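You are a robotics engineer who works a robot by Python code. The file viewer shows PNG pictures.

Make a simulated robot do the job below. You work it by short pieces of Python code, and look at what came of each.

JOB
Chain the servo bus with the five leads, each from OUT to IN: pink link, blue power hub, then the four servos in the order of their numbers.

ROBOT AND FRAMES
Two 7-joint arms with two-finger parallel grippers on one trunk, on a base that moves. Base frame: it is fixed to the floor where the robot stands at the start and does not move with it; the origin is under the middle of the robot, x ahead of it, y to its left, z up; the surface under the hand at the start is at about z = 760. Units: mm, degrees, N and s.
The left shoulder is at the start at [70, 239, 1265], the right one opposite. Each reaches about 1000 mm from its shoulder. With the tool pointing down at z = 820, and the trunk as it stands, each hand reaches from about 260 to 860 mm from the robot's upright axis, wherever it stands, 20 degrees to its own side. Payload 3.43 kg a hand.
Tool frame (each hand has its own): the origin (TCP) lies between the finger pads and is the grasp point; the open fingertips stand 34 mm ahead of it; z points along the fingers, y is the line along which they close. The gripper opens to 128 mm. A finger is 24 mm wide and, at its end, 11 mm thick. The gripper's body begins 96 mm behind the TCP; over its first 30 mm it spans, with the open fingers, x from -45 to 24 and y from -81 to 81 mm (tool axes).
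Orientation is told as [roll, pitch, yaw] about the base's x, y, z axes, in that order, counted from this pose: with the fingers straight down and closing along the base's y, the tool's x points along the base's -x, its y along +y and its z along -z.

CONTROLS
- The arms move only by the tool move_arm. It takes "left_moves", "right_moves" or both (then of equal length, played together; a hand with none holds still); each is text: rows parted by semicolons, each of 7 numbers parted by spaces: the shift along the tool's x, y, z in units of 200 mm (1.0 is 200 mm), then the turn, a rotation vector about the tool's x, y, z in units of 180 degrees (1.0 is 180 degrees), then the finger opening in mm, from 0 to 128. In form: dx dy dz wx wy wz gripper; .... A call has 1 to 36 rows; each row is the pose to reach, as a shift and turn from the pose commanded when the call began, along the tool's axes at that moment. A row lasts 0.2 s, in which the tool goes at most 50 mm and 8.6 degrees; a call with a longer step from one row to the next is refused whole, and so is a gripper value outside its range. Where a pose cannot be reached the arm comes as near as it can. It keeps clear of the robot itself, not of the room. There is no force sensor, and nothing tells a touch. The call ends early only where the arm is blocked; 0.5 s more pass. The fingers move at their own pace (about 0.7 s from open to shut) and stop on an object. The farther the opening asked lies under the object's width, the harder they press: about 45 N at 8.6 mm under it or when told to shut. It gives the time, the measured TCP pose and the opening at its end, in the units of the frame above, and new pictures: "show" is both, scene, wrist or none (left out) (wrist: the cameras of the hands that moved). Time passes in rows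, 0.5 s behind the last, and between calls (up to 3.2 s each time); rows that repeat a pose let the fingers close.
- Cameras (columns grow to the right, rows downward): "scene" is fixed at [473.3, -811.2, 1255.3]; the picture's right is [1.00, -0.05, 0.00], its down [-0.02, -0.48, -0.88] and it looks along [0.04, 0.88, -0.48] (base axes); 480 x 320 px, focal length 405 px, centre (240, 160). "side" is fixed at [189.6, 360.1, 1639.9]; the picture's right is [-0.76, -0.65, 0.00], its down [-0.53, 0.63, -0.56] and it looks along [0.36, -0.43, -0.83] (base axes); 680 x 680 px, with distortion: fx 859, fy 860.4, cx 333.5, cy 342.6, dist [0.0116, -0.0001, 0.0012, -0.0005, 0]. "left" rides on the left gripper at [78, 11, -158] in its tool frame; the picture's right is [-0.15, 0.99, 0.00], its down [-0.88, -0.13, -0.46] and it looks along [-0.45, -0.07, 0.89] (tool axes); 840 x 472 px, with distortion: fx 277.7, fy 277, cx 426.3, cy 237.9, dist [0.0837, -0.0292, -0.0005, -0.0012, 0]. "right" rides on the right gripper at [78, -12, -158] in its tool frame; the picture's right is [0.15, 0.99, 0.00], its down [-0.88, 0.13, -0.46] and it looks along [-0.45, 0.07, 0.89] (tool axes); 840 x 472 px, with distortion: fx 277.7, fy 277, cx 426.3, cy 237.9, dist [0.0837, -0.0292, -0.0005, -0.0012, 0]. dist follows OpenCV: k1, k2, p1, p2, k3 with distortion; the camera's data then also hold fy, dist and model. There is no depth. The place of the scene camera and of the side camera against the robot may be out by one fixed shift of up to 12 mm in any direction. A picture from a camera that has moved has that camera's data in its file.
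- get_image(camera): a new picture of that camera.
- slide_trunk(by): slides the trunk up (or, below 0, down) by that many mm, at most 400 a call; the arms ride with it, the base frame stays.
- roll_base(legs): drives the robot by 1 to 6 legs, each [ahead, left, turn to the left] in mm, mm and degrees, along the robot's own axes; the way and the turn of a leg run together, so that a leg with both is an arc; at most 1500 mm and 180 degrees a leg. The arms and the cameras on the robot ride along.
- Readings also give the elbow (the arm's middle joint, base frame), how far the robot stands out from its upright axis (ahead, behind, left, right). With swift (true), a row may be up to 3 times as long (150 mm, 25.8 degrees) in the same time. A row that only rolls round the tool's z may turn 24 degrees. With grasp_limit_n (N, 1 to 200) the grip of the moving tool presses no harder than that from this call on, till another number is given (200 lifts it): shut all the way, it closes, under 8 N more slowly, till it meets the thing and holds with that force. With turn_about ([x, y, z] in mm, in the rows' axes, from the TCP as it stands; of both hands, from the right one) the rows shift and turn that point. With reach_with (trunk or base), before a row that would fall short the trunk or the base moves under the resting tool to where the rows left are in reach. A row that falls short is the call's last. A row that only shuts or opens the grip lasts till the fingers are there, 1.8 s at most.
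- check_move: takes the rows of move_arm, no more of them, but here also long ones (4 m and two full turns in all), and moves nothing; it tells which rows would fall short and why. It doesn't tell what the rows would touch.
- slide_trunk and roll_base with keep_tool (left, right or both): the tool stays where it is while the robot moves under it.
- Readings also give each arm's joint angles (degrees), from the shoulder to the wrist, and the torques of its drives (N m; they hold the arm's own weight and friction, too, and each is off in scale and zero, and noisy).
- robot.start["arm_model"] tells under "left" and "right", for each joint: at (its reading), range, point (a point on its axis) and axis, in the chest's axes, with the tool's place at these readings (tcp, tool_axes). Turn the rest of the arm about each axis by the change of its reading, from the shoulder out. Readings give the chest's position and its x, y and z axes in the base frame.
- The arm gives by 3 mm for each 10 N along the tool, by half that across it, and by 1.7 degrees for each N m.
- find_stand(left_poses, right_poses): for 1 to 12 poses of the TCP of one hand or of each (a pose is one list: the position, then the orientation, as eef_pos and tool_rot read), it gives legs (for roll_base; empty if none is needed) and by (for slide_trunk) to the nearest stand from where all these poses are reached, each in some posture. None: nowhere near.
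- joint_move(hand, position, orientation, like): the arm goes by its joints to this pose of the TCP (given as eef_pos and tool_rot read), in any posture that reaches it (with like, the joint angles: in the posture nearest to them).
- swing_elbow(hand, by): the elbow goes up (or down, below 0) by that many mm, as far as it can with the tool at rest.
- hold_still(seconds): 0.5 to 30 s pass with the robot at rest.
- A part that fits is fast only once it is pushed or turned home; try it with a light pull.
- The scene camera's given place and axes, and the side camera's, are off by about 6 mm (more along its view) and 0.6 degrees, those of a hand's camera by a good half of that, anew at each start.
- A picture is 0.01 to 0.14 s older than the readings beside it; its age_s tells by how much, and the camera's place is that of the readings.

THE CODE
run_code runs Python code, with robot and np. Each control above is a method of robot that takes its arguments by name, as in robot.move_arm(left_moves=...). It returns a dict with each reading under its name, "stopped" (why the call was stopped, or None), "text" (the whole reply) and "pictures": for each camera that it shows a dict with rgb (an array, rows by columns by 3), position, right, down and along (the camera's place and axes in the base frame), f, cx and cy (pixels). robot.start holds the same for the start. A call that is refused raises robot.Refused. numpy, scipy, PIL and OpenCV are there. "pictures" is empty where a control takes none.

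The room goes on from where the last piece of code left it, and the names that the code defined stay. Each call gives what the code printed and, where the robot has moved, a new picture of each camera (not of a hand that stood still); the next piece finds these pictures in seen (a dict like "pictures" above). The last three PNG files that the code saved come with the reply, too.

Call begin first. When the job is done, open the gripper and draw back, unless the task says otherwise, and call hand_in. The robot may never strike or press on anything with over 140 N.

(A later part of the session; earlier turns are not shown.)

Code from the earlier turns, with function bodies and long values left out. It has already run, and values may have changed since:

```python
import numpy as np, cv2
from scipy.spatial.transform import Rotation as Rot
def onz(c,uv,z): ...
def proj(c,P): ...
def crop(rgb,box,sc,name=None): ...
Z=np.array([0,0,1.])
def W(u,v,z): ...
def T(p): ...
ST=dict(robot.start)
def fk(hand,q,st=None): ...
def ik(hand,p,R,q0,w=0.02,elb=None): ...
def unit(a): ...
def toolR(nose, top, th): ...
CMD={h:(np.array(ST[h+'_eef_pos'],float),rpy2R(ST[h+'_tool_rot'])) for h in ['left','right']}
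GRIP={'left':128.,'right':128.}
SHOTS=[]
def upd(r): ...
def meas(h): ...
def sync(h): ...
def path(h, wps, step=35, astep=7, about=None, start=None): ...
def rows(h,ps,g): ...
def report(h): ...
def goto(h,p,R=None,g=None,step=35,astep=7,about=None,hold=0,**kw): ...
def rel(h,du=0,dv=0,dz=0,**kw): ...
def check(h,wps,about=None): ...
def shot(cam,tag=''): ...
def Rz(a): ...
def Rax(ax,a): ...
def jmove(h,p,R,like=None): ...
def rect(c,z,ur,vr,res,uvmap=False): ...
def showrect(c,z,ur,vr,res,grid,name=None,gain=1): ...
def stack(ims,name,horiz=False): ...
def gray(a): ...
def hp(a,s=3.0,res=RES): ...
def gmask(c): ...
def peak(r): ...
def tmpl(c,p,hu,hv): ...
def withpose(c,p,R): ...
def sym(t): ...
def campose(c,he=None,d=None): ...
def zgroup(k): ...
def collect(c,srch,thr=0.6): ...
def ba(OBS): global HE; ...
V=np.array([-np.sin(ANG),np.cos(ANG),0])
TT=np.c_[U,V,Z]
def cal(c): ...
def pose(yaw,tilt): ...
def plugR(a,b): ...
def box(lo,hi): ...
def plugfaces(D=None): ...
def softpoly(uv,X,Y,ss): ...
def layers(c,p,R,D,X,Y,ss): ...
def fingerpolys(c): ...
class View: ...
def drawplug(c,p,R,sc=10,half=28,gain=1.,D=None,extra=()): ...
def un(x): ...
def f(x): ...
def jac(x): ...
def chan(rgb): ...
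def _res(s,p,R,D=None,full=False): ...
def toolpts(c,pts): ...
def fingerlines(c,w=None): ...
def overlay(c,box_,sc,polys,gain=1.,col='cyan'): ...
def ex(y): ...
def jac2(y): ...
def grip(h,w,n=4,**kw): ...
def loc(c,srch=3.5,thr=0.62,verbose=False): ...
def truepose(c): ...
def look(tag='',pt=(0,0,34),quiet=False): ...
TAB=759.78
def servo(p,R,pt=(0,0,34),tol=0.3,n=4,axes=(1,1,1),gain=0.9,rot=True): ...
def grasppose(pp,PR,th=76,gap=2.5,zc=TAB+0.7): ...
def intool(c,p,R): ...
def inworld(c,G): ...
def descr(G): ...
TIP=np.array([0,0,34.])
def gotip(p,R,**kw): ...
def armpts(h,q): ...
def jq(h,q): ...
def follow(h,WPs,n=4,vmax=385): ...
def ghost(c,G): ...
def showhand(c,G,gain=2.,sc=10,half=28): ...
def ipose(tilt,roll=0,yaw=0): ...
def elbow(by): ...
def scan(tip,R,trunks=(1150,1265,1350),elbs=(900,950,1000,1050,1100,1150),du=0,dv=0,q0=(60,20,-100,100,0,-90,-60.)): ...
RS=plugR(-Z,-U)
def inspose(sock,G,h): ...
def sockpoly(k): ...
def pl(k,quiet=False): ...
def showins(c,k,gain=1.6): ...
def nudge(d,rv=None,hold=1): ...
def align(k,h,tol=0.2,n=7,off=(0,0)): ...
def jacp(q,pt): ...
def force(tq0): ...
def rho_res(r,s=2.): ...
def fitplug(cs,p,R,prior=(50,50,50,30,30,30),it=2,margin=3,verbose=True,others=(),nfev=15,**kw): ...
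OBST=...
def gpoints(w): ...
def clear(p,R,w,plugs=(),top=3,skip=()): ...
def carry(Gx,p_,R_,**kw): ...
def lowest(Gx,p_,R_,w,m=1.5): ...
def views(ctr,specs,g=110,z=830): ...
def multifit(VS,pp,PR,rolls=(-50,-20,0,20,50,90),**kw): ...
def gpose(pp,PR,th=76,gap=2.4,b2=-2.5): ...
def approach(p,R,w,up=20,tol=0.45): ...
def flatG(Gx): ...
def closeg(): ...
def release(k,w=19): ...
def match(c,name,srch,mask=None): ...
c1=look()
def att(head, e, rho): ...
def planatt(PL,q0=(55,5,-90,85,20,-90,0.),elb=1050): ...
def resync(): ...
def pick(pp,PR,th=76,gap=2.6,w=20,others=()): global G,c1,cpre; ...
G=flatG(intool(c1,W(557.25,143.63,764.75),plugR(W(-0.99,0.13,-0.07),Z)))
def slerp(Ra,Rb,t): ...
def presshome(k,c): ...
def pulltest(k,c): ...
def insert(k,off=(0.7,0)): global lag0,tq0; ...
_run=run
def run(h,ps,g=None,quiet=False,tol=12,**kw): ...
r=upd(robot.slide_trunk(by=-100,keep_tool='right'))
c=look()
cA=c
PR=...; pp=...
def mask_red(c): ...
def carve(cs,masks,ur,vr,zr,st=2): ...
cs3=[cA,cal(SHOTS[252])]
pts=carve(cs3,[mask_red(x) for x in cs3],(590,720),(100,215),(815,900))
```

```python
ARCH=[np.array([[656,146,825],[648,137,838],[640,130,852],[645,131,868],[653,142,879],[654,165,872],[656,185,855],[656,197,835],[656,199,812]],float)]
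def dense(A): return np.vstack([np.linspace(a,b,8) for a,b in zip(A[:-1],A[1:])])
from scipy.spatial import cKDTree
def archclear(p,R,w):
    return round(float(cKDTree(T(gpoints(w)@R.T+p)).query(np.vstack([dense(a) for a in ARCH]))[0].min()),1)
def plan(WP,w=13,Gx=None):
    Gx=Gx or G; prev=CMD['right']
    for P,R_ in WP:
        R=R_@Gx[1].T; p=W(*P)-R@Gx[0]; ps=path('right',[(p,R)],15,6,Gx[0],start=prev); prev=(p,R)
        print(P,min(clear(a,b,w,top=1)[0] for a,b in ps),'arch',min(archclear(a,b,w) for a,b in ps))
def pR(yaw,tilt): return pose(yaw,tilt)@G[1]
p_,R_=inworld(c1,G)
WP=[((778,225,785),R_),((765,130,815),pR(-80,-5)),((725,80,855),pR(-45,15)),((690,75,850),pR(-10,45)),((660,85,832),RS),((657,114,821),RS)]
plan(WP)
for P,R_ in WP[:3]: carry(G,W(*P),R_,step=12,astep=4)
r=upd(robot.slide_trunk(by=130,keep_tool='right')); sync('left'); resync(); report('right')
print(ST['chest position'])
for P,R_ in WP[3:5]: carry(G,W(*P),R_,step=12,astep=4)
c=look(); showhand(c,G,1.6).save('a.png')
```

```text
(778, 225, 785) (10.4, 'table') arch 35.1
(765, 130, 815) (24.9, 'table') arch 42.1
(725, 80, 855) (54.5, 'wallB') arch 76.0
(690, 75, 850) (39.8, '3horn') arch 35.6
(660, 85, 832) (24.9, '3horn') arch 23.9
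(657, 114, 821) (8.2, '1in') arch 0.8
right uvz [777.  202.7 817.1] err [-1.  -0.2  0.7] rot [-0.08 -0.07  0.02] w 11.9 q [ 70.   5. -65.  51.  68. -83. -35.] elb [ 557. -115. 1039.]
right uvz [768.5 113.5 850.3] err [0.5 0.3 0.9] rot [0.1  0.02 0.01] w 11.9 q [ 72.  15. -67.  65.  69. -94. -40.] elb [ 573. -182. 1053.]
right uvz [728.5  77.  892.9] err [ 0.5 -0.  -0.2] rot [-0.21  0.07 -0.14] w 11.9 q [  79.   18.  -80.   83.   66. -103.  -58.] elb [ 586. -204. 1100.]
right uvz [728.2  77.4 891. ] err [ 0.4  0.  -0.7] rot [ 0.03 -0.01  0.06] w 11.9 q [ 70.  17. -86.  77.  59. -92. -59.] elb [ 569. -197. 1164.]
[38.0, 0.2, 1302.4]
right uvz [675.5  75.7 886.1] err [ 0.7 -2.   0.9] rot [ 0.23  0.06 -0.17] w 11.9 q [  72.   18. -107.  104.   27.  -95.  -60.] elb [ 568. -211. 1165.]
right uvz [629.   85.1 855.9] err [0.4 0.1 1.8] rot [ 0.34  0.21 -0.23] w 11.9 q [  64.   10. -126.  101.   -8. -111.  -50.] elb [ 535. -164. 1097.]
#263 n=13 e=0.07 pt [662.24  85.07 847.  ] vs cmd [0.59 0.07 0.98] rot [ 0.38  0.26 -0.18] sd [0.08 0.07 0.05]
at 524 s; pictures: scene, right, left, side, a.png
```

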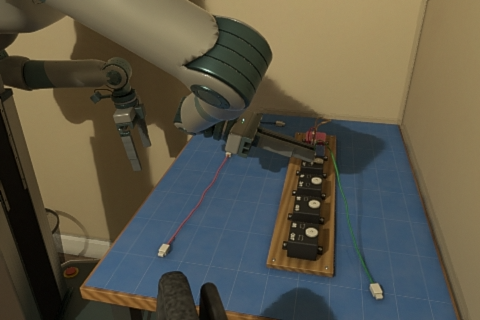

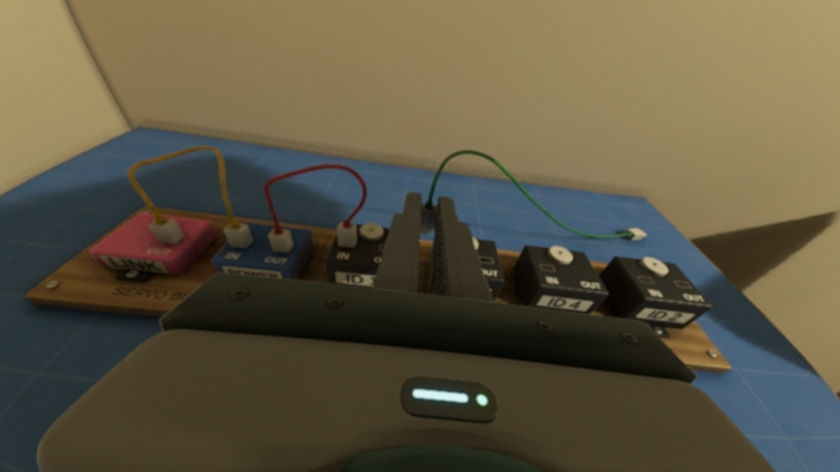

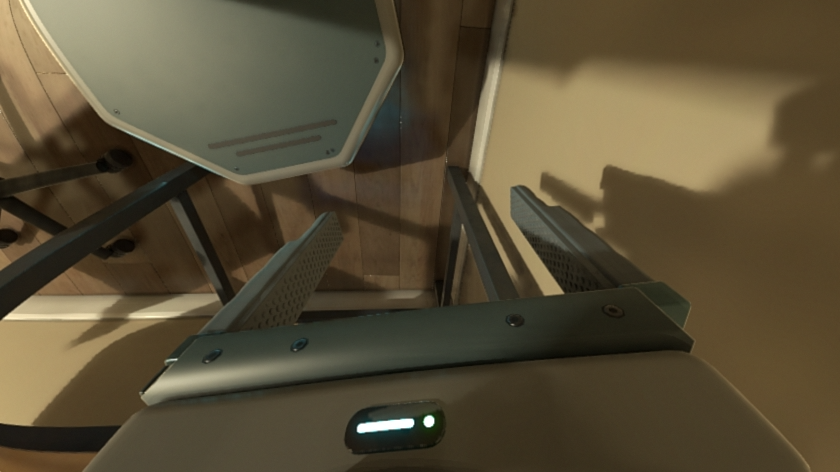

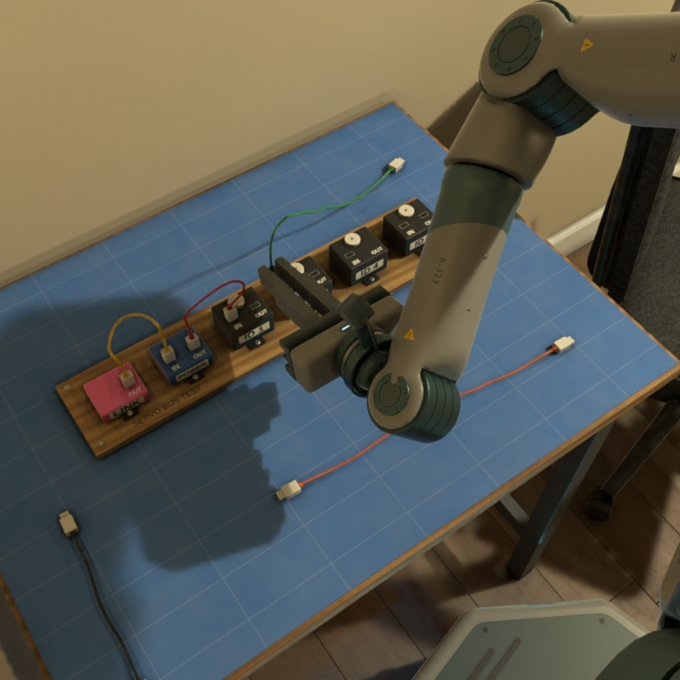

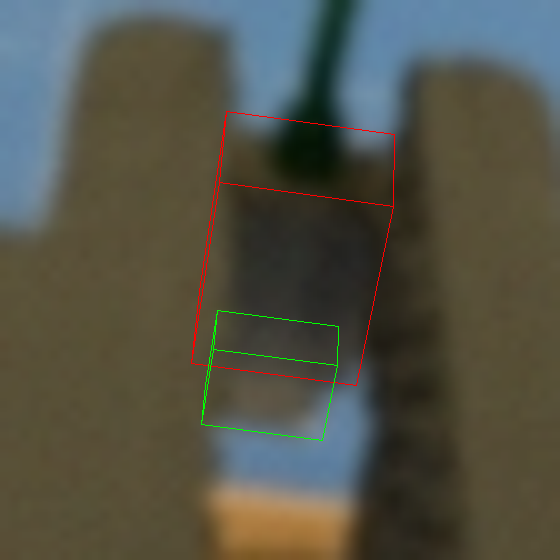

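```python
r=upd(robot.slide_trunk(by=35,keep_tool='right')); sync('left'); resync(); report('right')
carry(G,W(657,100,821),RS,step=6)
if insert('1out',off=(0.5,0)): release('1out',w=18)
```

```text
right uvz [629.   84.4 853. ] err [ 0.  -0.6 -1.6] rot [-0.05 -0.1  -0.13] w 11.9 q [  61.   10. -127.   96.   -9. -108.  -48.] elb [ 521. -158. 1113.]
right uvz [626.5  98.7 843. ] err [ 0.9 -1.3 -0.1] rot [-0.16 -0.28  0.23] w 11.9 q [  56.   10. -122.   92.  -14. -106.  -53.] elb [ 502. -163. 1086.]
right uvz [625.2 112.9 842.8] err [-0.2 -1.3  0.6] rot [-0.17 -0.08  0.13] w 11.9 q [  55.    8. -121.   90.  -14. -106.  -54.] elb [ 500. -148. 1085.]
 #265 n=17 nose du,dv -0.11  0.13  shoulder h 14.55 rot [-0.11 -0.12  0.15] lag [-0.63  0.15  0.55] tq [25.13, -1.4, 7.97, 3.75, -0.6, -0.21, 0.5] 11.9
 #266 n=16 nose du,dv  1.03 -0.33  shoulder h 11.03 rot [-0.14 -0.21  0.12] lag [ 0.13 -0.24  0.43] tq [24.05, -2.12, 6.75, 3.3, -0.52, -0.14, 0.39] 11.9
 #267 n=16 nose du,dv  0.87 -0.19  shoulder h 11.05 rot [-0.11 -0.15  0.15] lag [ 0.3  -0.29  0.89] tq [24.64, -0.92, 7.34, 3.25, -0.77, -0.11, 0.37] 11.9
 #268 n=15 nose du,dv  0.86 -0.80  shoulder h 10.09 rot [-0.11 -0.18  0.16] lag [ 0.51 -1.02  0.38] tq [23.54, -2.21, 7.41, 3.87, -0.56, -0.23, 0.52] 11.9
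 #269 n=16 nose du,dv  0.48 -0.18  shoulder h 10.17 rot [-0.11 -0.16  0.15] lag [ 0.35 -0.88  0.33] tq [23.57, -1.49, 6.66, 4.09, -0.7, -0.29, 0.45] 11.9
  #272 n=16 du  0.40 dv  0.09 h  7.75 lag  1.0 Fz   2.5 w 11.9
  #273 n=16 du  0.46 dv  0.21 h  6.86 lag  1.3 Fz   4.4 w 11.9
  #274 n=16 du  0.51 dv  0.33 h  6.44 lag  2.1 Fz   6.8 w 11.9
  #275 n=15 du  0.50 dv  0.10 h  5.15 lag  2.0 Fz   7.7 w 11.9
  #276 n=15 du  0.50 dv  0.09 h  5.07 lag  3.1 Fz   8.2 w 11.9
  #277 n=14 du  0.47 dv  0.14 h  4.51 lag  3.7 Fz   9.7 w 11.9
  #278 n=14 du  0.46 dv  0.09 h  1.88 lag  2.3 Fz   8.2 w 11.9
  #279 n=15 du  0.45 dv  0.09 h  0.79 lag  2.4 Fz   8.4 w 11.9
  #280 n=17 du  0.45 dv  0.09 h  0.76 lag  3.6 Fz  10.1 w 11.9
  #281 n=16 du  0.50 dv  0.12 h  0.66 lag  4.7 Fz  13.6 w 11.9
  #282 n=18 du  0.50 dv  0.16 h  0.61 lag  5.8 Fz  16.2 w 11.9
  pull: h 0.81 (was 0.61) Fz -5.0
  press again: h 0.68 Fz 11.2
  rest: h 0.65 Fz 2.8
right uvz [597.8 115.1 837.9] err [-0.2 -0.2  1. ] rot [-0.23 -0.28  0.14] w 17.8 q [  52.    8. -120.   91.  -17. -108.  -55.] elb [ 487. -150. 1068.]
#289 n=16 e=0.12 pt [631.51 115.61 828.89] vs cmd [0.55 0.33 0.08] rot [-0.18 -0.23  0.16] sd [0.07 0.08 0.07]
at 547 s; pictures: scene, right, left, side, a.png, b.png
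```

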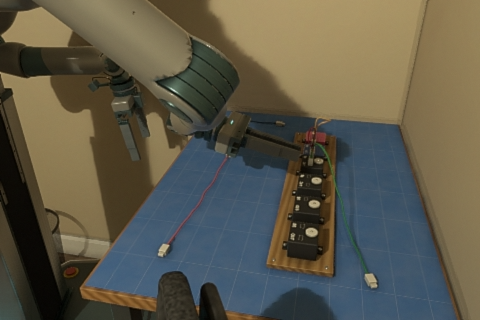

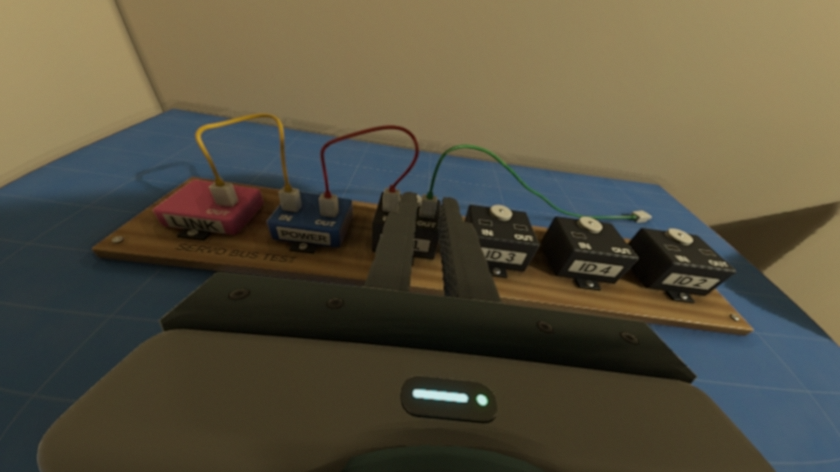

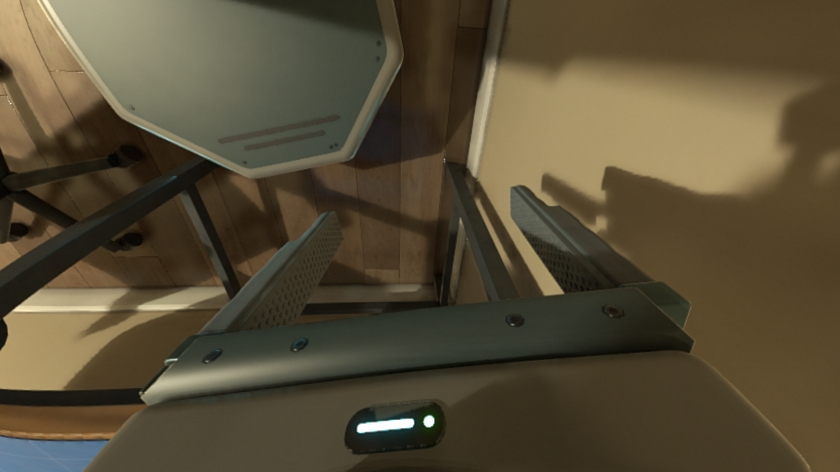

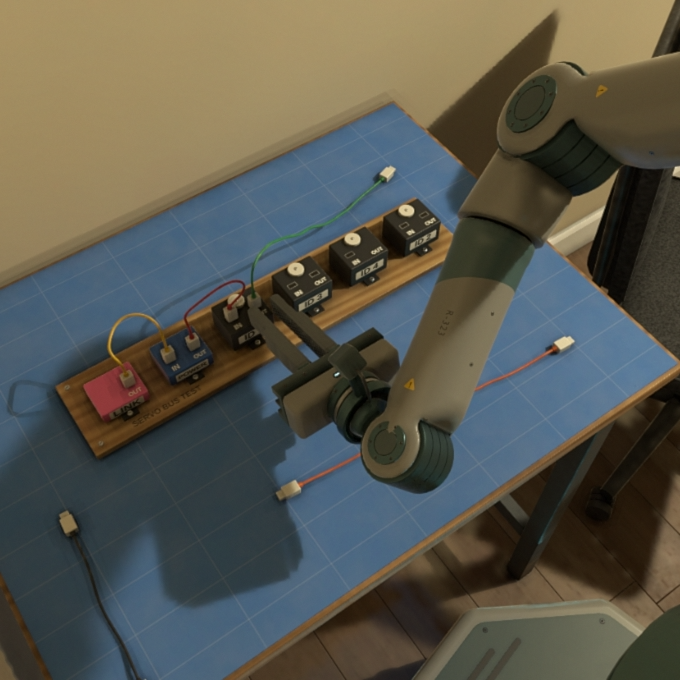

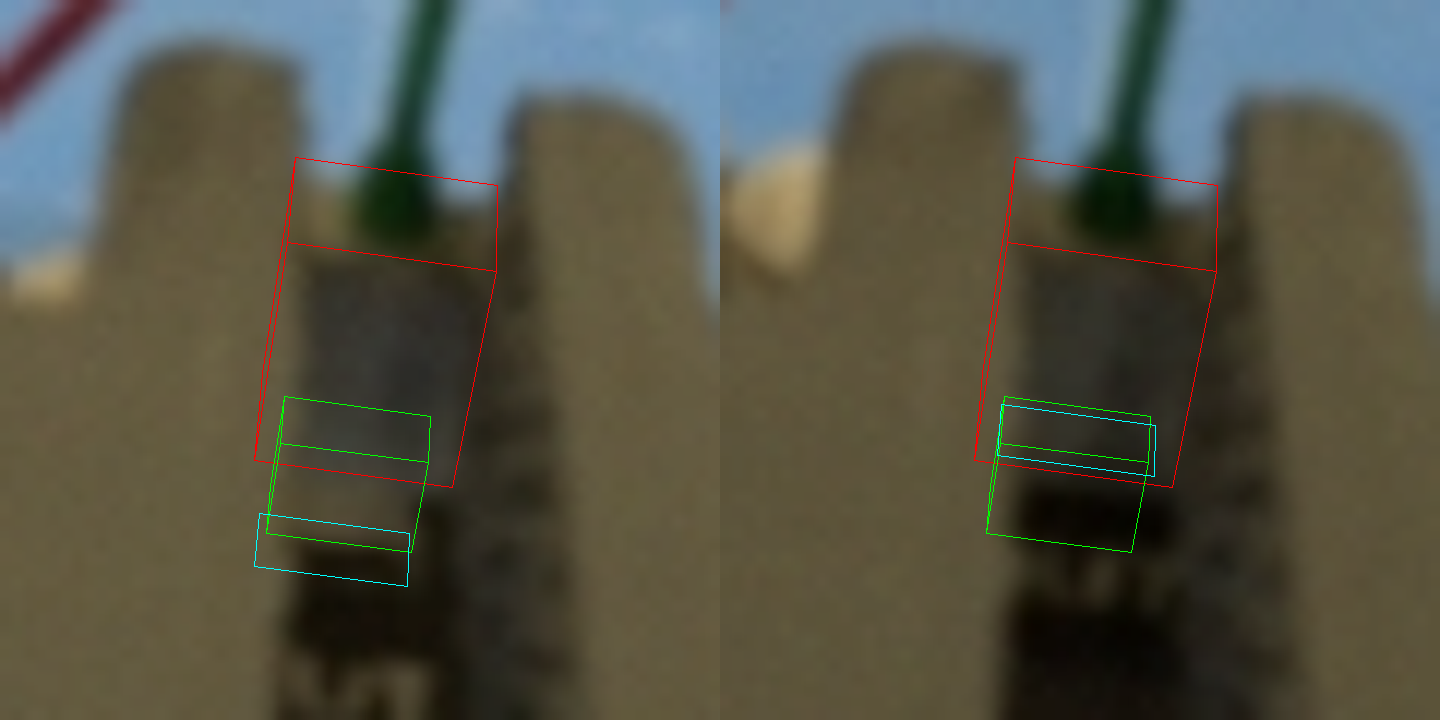

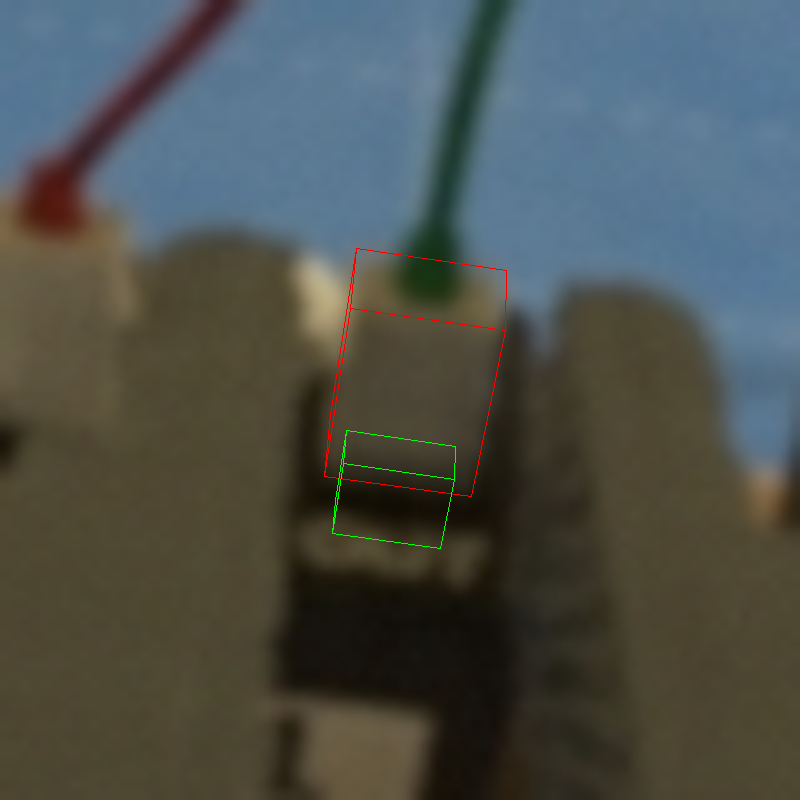

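```python
gotip(W(590,110,865),pose(10,62),step=12,astep=4)
gotip(W(580,40,900),pose(10,30),g=70,step=20,astep=5)
gotip(W(570,-60,960),pose(0,15),step=20,astep=5,hold=1); cB=look()
gotip(W(570,-80,980),pose(-90,15),step=20,astep=6,hold=1); cC=look()
stack([crop(cB['rgb'],(0,0,840,400),1.5),crop(cC['rgb'],(0,0,840,400),1.5)],'a.png')
```

```text
right uvz [560.2 105.  880.2] err [-0.2  0.2 -0.8] rot [-0.37 -0.07  0.01] w 17.8 q [  59.   15. -118.  113.   -8. -105.  -62.] elb [ 523. -195. 1112.]
right uvz [563.5  35.3 929.8] err [ 0.3 -1.8  0.4] rot [-0.17 -0.03  0.31] w 69.5 q [  69.   30. -103.  126.   32.  -90.  -75.] elb [ 554. -298. 1195.]
right uvz [561.5 -60.9 993.4] err [ 0.3 -0.9  0.6] rot [-0.19 -0.1   0.16] w 69.5 q [ 76.  44. -94. 131.  58. -89. -77.] elb [ 538. -395. 1256.]
#290 n=22 e=0.12 pt [570.43 -60.97 960.09] vs cmd [ 0.43 -0.97  0.09] rot [-0.23 -0.08  0.2 ] sd [0.22 0.2  0.19]
right uvz [ 569.9  -72.6 1013.4] err [-0.1 -1.4  0.6] rot [-0.3   0.19  0.26] w 69.5 q [  81.   38.  -94.  117.   80. -100.    4.] elb [ 562. -345. 1279.]
#291 n=15 e=0.15 pt [570.41 -81.37 979.37] vs cmd [ 0.41 -1.37 -0.63] rot [-0.15  0.23  0.34] sd [0.35 0.38 0.28]
at 556 s; pictures: scene, right, side, a.png
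```

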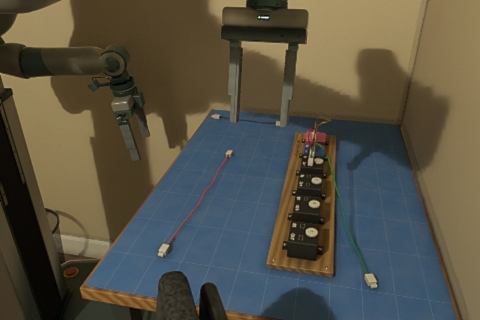

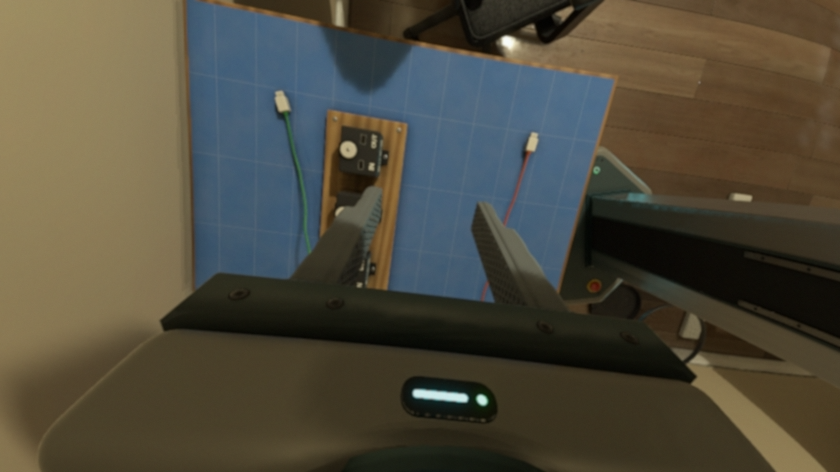

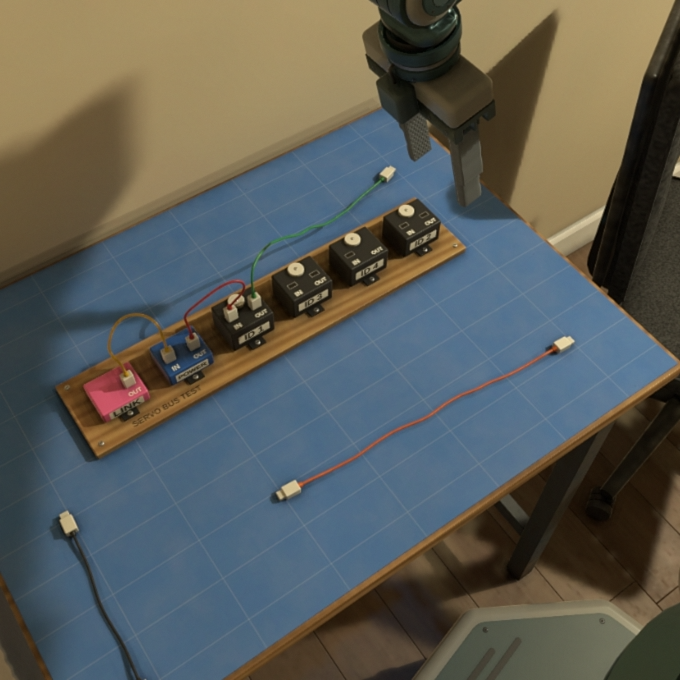

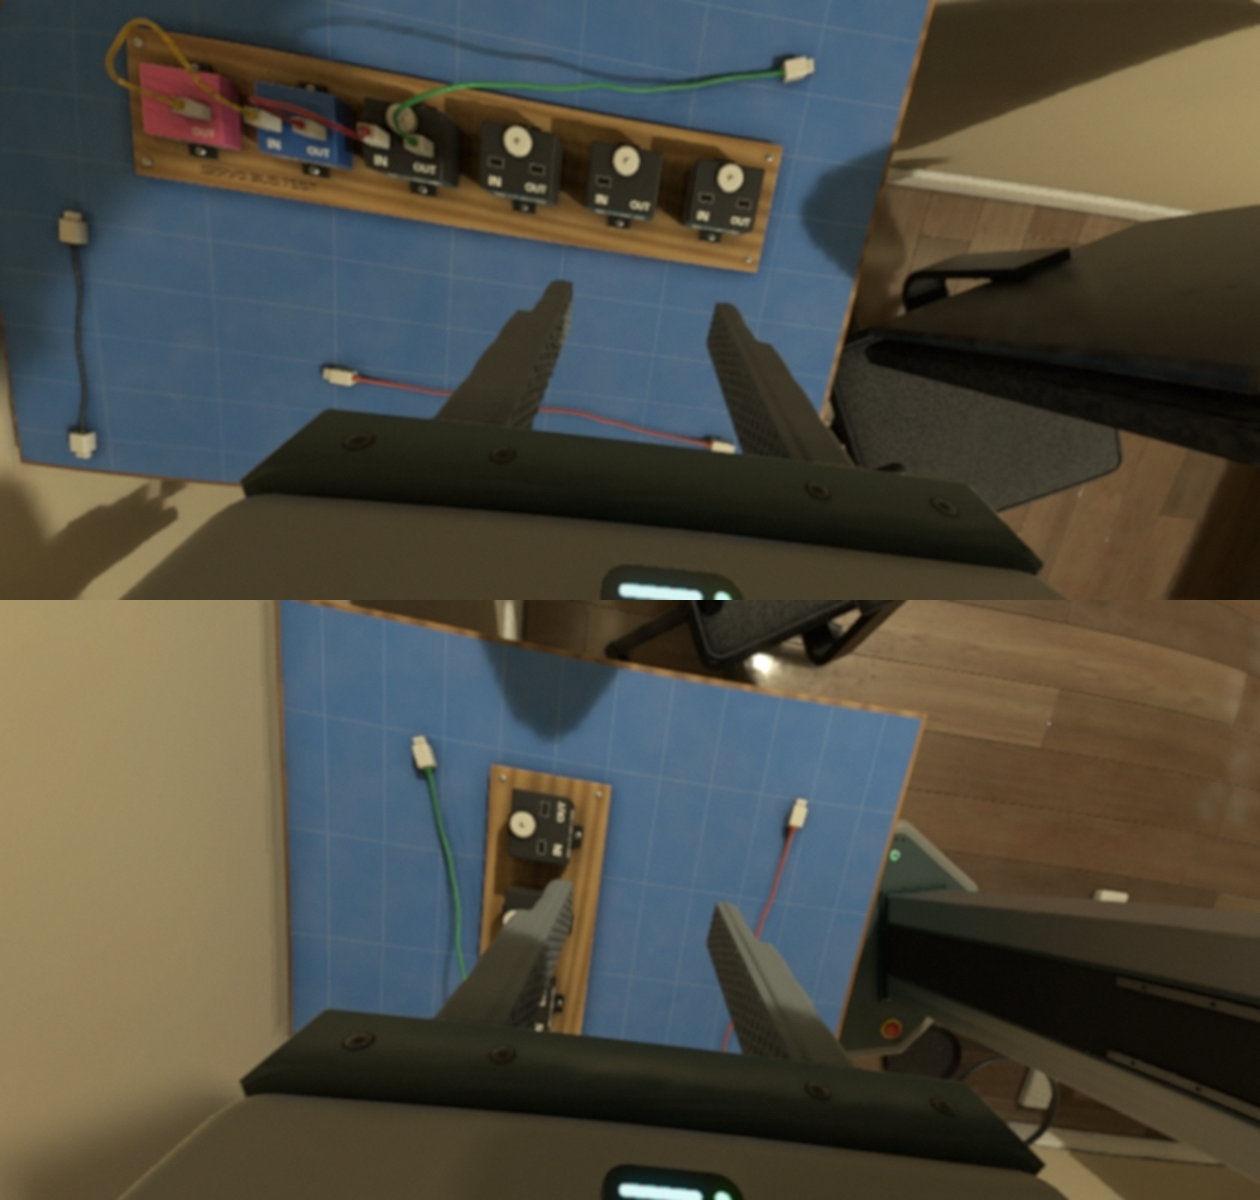

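```python
CH=np.array([[520,610],[-900,-390],[0,1010.]])
def chairdist(q=None):
    pts=T(fk('right',q if q is not None else ST['right_joint angles'])[2])
    def d(P): e=np.maximum(CH[:,0]-P,P-CH[:,1]); return np.linalg.norm(np.maximum(e,0),axis=-1).min()
    return round(min(d(pts[3][None])-85,d(np.linspace(pts[1],pts[3],10))-65,d(np.linspace(pts[3],pts[5],10))-60))
_run2=run
def run(h,ps,g=None,quiet=False,tol=12,**kw):
    r=_run2(h,ps,g,quiet,tol,**kw)
    if h=='right':
        d=chairdist()
        if d<70 and not quiet: print('   chair gap',d)
        if d<25 or ST['right_elbow'][2]<930: raise RuntimeError('elbow near chair or table: gap %d'%d)
    return r
print(chairdist(), T(onz(cC,(282,101),765)))
ctr=onz(cC,(282,101),765)
gotip(W(700,-130,920),pose(-110,5),step=20,astep=5)
VS=views(ctr,[(-110,10),(-160,10),(-210,0)],g=80,z=845)
print(chairdist())
stack([showrect(x,765,(740,810),(-215,-145),0.2,10,None,1.2) for x in VS],'a.png',True)
```

```text
187 [ 773.7  -174.61  765.  ]
right uvz [ 700.7 -127.8  953.8] err [-0.3 -0.6 -0.1] rot [-0.35 -0.09  0.33] w 69.5 q [ 75.  44. -90.  94.  78. -85.  -5.] elb [ 539. -396. 1254.]
right uvz [ 761.8 -174.1  881.1] err [ 0.1 -0.9  2.1] rot [ 0.07 -0.27  0.01] w 79.9 q [ 65.  44. -83.  78.  75. -76.  79.] elb [ 522. -399. 1210.]
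113
at 566 s; pictures: scene, right, side, a.png
```

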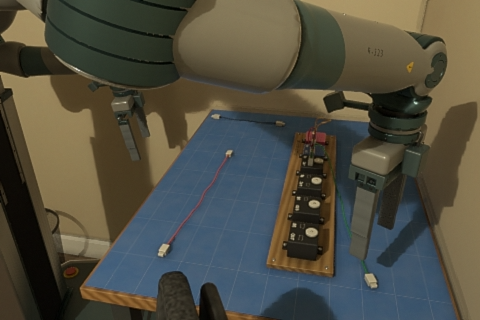

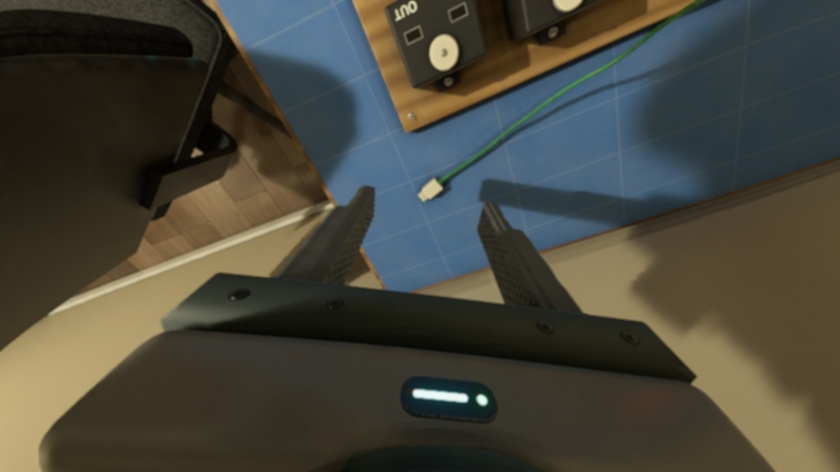

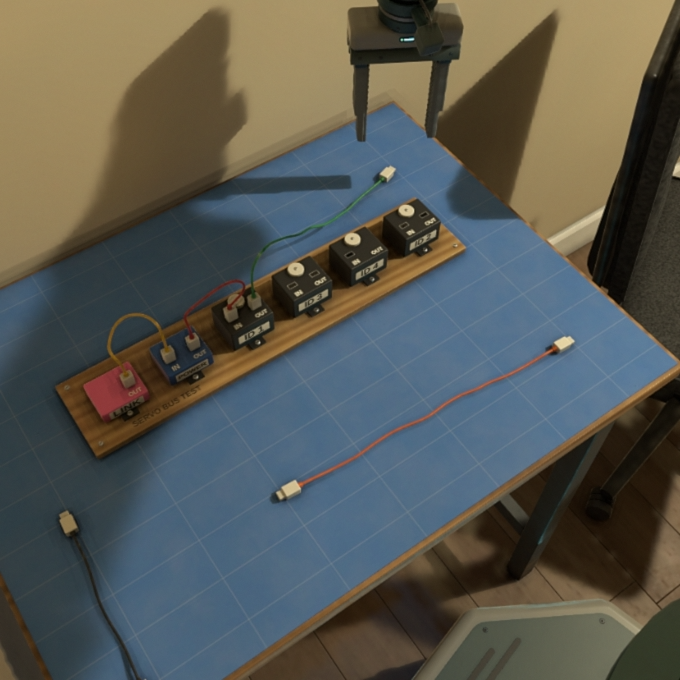

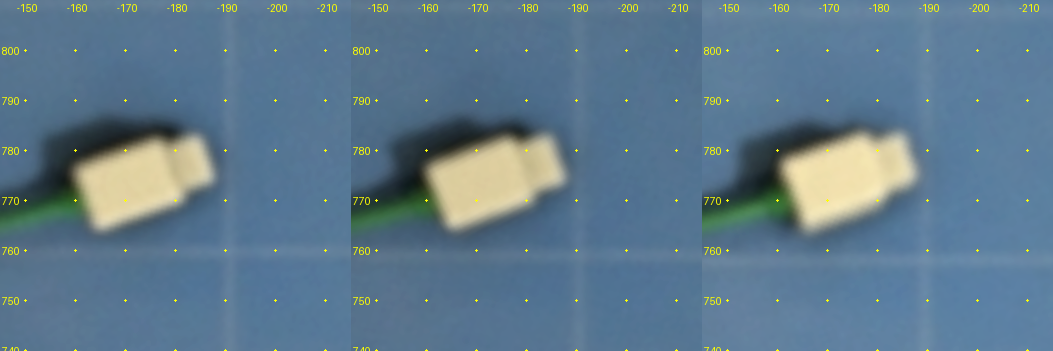

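```python
for uv in [(897/1.5,187/1.5),(1100/1.5,213/1.5),(1000/1.5,200/1.5)]: print('baseboard',T(onz(cB,uv,0)).round())
pp,PR=fitplug(VS,W(776,-179,764.7),plugR(W(0.33,-0.94,0),Z),prior=(10,10,10,.01,.01,20))
ah=PR[:,0]; R=toolR(-ah,Z,90); tip=pp-ah*7; tip[2]=TAB+1.8; p=tip-R@TIP
Gt=(R.T@(pp-p),R.T@PR)
Rn=plugR(W(np.cos(np.radians(-150)),np.sin(np.radians(-150)),0),Z); pn=W(742,-122,765.3)
R2=Rn@Gt[1].T; print(clear(p,R,20),clear(pn-R2@Gt[0],R2,20))
p3,R3=grasppose(pn,Rn,78,2.6); print(clear(p3,R3,20))
save=ST['chest position']
for tz in (1150,1250,1340):
    ST['chest position']=[save[0],save[1],tz]
    for e in (1100,1150,1200):
        q,er=ik('right',p3,R3,np.array([70,35,-90,60,85,-70,-150.]),w=0.001,elb=e); print(tz,q.round(),er.round(1),T(fk('right',q)[2][3]).round(),chairdist(q))
ST['chest position']=save
```

```text
baseboard [ 889. -736.    0.]
baseboard [  897. -1287.     0.]
baseboard [  892. -1013.     0.]
plug [ 776.02 -179.18  765.57] a [ 0.33 -0.94  0.  ] b [0. 0. 1.] rms 1.24 sd [0.04 0.04 0.2  0.01 0.01 0.16]
[(1.8, 'table'), (34.9, 'board'), (43.7, 'wallB')] [(1.5, 'table'), (12.2, 'board'), (31.6, '2tab')]
[(0.7, 'table'), (18.8, 'board'), (31.4, 'wallB')]
1150 [  83.   34.  -97.   70.   92.  -89. -160.] 0.0 [ 570. -321. 1100.] 28
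1150 [  92.   32. -116.   70.  105.  -79. -161.] 0.0 [ 577. -306. 1150.] 78
1150 [ 100.   26. -136.   70.  121.  -68. -166.] 0.0 [ 580. -274. 1200.] 138
1250 [  66.   30.  -79.   61.   76.  -91. -165.] 0.0 [ 551. -300. 1100.] 42
1250 [  76.   30. -100.   61.   91.  -80. -163.] 0.0 [ 567. -296. 1150.] 84
1250 [  85.   27. -123.   61.  108.  -69. -165.] 0.0 [ 580. -274. 1200.] 138
1340 [  59.   24.  -74.   48.   69.  -85. -172.] 0.4 [ 534. -260. 1138.] 98
1340 [  61.   24.  -81.   48.   74.  -82. -171.] 0.0 [ 540. -261. 1150.] 106
1340 [  71.   23. -110.   48.   97.  -70. -170.] 0.0 [ 563. -250. 1200.] 151
at 566 s; pictures: none, as the robot has not moved
```

```python
OBST[3]=('wallB',(903,1500),(-1000,1000),(0,3000))
gotip(W(760,-170,830),pose(-140,0),g=22,step=20,astep=6)
c=approach(p,R,22,tol=0.8)
run('right',[CMD['right']]*7,0,grasp_limit_n=15)
c=look(); pp[2]=764.75; Gt=intool(c,pp,PR)
def head(a): return plugR(W(np.cos(np.radians(a)),np.sin(np.radians(a)),0),Z)
carry(Gt,pp+Z*2.5,PR,step=2)
carry(Gt,W(775,-140,767),head(-100),step=6,astep=3)
carry(Gt,W(748,-122,767),head(-140),step=6,astep=3)
carry(Gt,W(738,-118,765.6),head(-163),step=4,astep=3,hold=8)
run('right',[CMD['right']]*6,[10,14,17,19,20,20],grasp_limit_n=200)
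rel('right',dz=60,step=8)
VS=views(W(748,-115,765),[(-150,5),(-90,-5),(-30,10)],g=70,z=850)
stack([showrect(x,765,(715,785),(-150,-80),0.2,10,None,1.2) for x in VS],'a.png',True)
```

```text
right uvz [ 760.9 -169.5  863.7] err [ 0.9  0.5 -0.3] rot [-0.32 -0.4   0.51] w 21.2 q [ 67.  43. -89.  77.  76. -72.  10.] elb [ 530. -389. 1212.]
right uvz [ 775.2 -173.2  816.7] err [ 1.5 -0.6  1.1] rot [-0.38 -0.13  0.27] w 21.2 q [ 66.  39. -94.  67.  79. -66. -64.] elb [ 535. -367. 1196.]
  servo #295 n=6 err [-2.36  0.55 -0.88] rot [ 0.37  0.18 -0.22]
  servo #296 n=6 err [-0.66 -0.53 -0.1 ] rot [-0.35  0.07 -0.21]
  servo #297 n=6 err [-0.98  0.73 -0.33] rot [ 0.22 -0.01  0.17]
  servo #298 n=6 err [ 0.35 -0.09 -0.06] rot [0.22 0.   0.13]
  servo #299 n=6 err [ 0.87 -0.28 -2.9 ] rot [ 0.22 -0.02  0.17]
  servo #300 n=6 err [ 0.87  0.54 -0.39] rot [ 0.22 -0.02  0.15]
  servo #301 n=6 err [ 0.17  0.11 -0.22] rot [0.18 0.05 0.15]
right uvz [ 772.4 -173.4  796.3] err [ 0.1 -1.5  1.4] rot [-0.15 -0.19  0.3 ] w 12.4 q [ 64.  38. -93.  64.  79. -65. -65.] elb [ 534. -357. 1185.]
#302 n=6 e=0.27 pt [ 773.53 -172.97  762.02] vs cmd [ 1.37 -1.13  1.16] rot [-0.14 -0.15  0.28] sd [0.1 0.1 0.2]
right uvz [ 774.8 -172.9  798.1] err [ 1.2  0.  -0.4] rot [-0.01 -0.04  0.02] w 12.4 q [ 65.  38. -93.  64.  79. -65. -65.] elb [ 533. -356. 1187.]
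right uvz [ 776.3 -133.2  799.2] err [0.4 0.1 0.9] rot [-0.04 -0.13  0.36] w 12.4 q [ 64.  34. -92.  63.  78. -66. -34.] elb [ 536. -328. 1178.]
right uvz [ 755.1 -118.8  799. ] err [ 2.1 -1.3  0.7] rot [-0.17  0.14  0.46] w 12.4 q [ 63.  35. -90.  68.  74. -68.  11.] elb [ 533. -338. 1173.]
right uvz [ 745.9 -116.2  798. ] err [ 1.5 -0.4  1.1] rot [-0.07  0.1   0.46] w 12.4 q [ 62.  36. -89.  70.  73. -68.  35.] elb [ 532. -344. 1168.]
right uvz [ 745.8 -115.7  797.8] err [1.5 0.2 0.9] rot [ 0.11 -0.15  0.46] w 20.6 q [ 62.  36. -88.  71.  72. -68.  35.] elb [ 526. -341. 1168.]
right uvz [ 745.3 -115.7  857.9] err [1.  0.1 1. ] rot [ 0.11 -0.15  0.46] w 20.5 q [ 65.  39. -87.  78.  73. -74.  38.] elb [ 534. -364. 1195.]
right uvz [ 745.  -105.8  883.2] err [2.1 0.6 2.1] rot [-0.32 -0.16  0.48] w 70.2 q [  74.   39. -100.   87.   67.  -71.  -81.] elb [ 549. -360. 1238.]
at 606 s; pictures: scene, right, side, a.png
```

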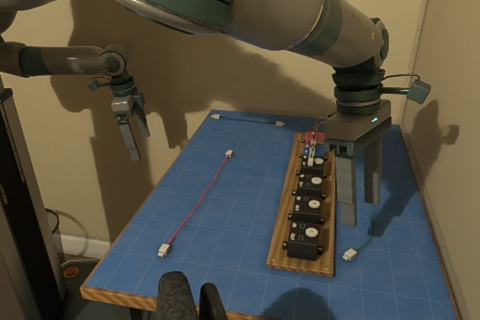

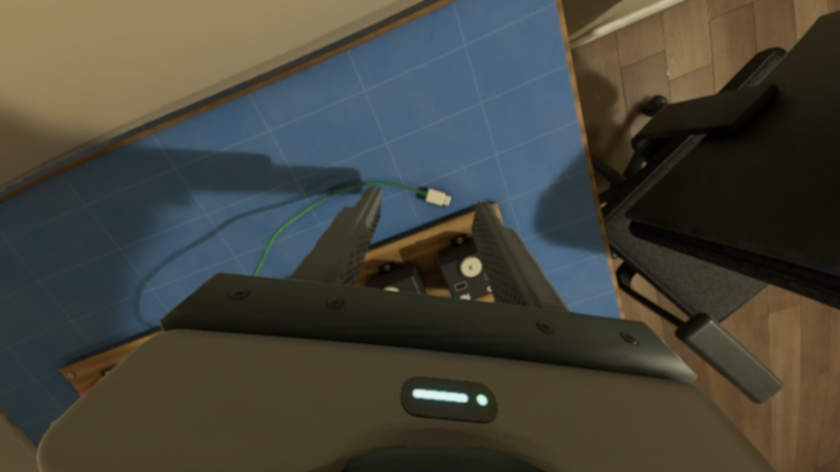

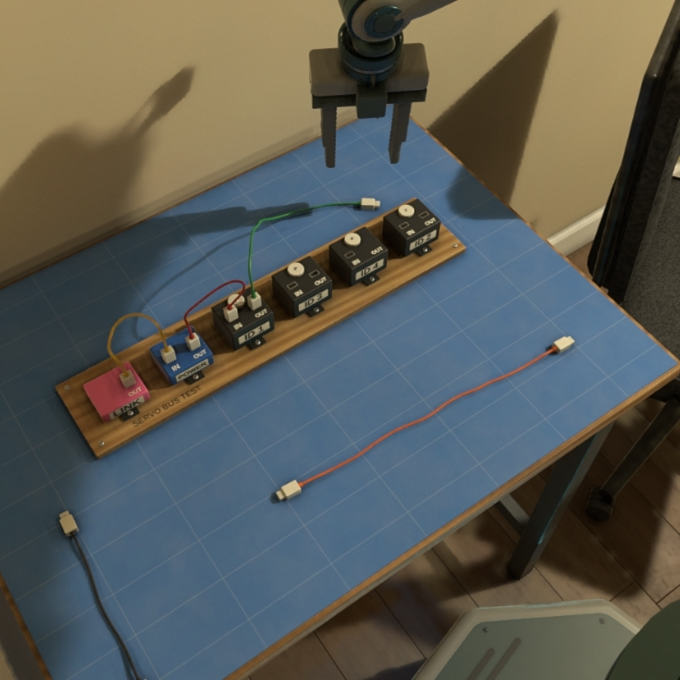

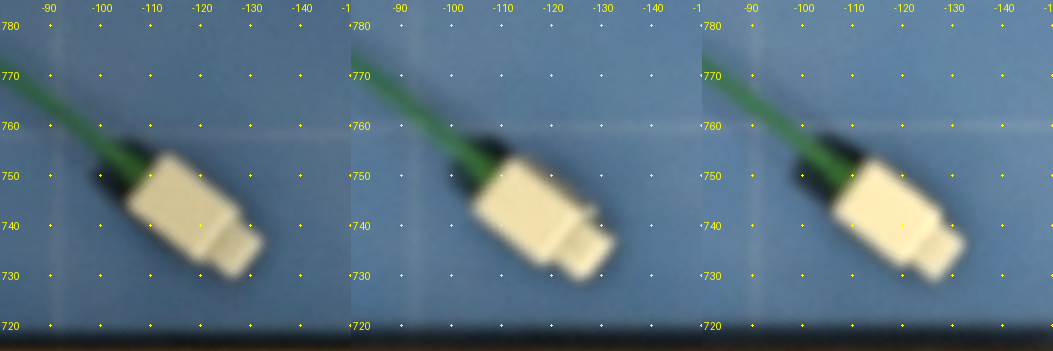

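```python
import inspect
pp=W(738,-124,TAB+4.95); PR=head(-128)
pp,PR=fitplug(VS,pp,PR,prior=(10,10,10,.01,.01,20),it=3)
print(np.degrees(np.arctan2(T(PR[:,0])[1],T(PR[:,0])[0])))
stack([drawplug(c,pp,PR,6,50,1.5) for c in VS],'a.png',True)
from PIL import Image
s=robot.get_image(camera='side')['pictures']['side']['rgb']; Image.fromarray(s).resize((1360,1360)).save('b.png')
c=look(); Image.fromarray(c['rgb']).resize((1680,944)).save('c.png')
```

```text
plug [ 737.69 -123.63  765.46] a [-0.62 -0.78 -0.  ] b [ 0. -0.  1.] rms 1.45 sd [0.04 0.04 0.15 0.01 0.01 0.16]
-128.34049833702002
#306 n=12 e=0.13 pt [ 749.75 -108.36  849.14] vs cmd [1.7  1.04 1.58] rot [-0.47 -0.12  0.47] sd [0.22 0.14 0.23]
at 606 s; pictures: a.png, b.png, c.png
```

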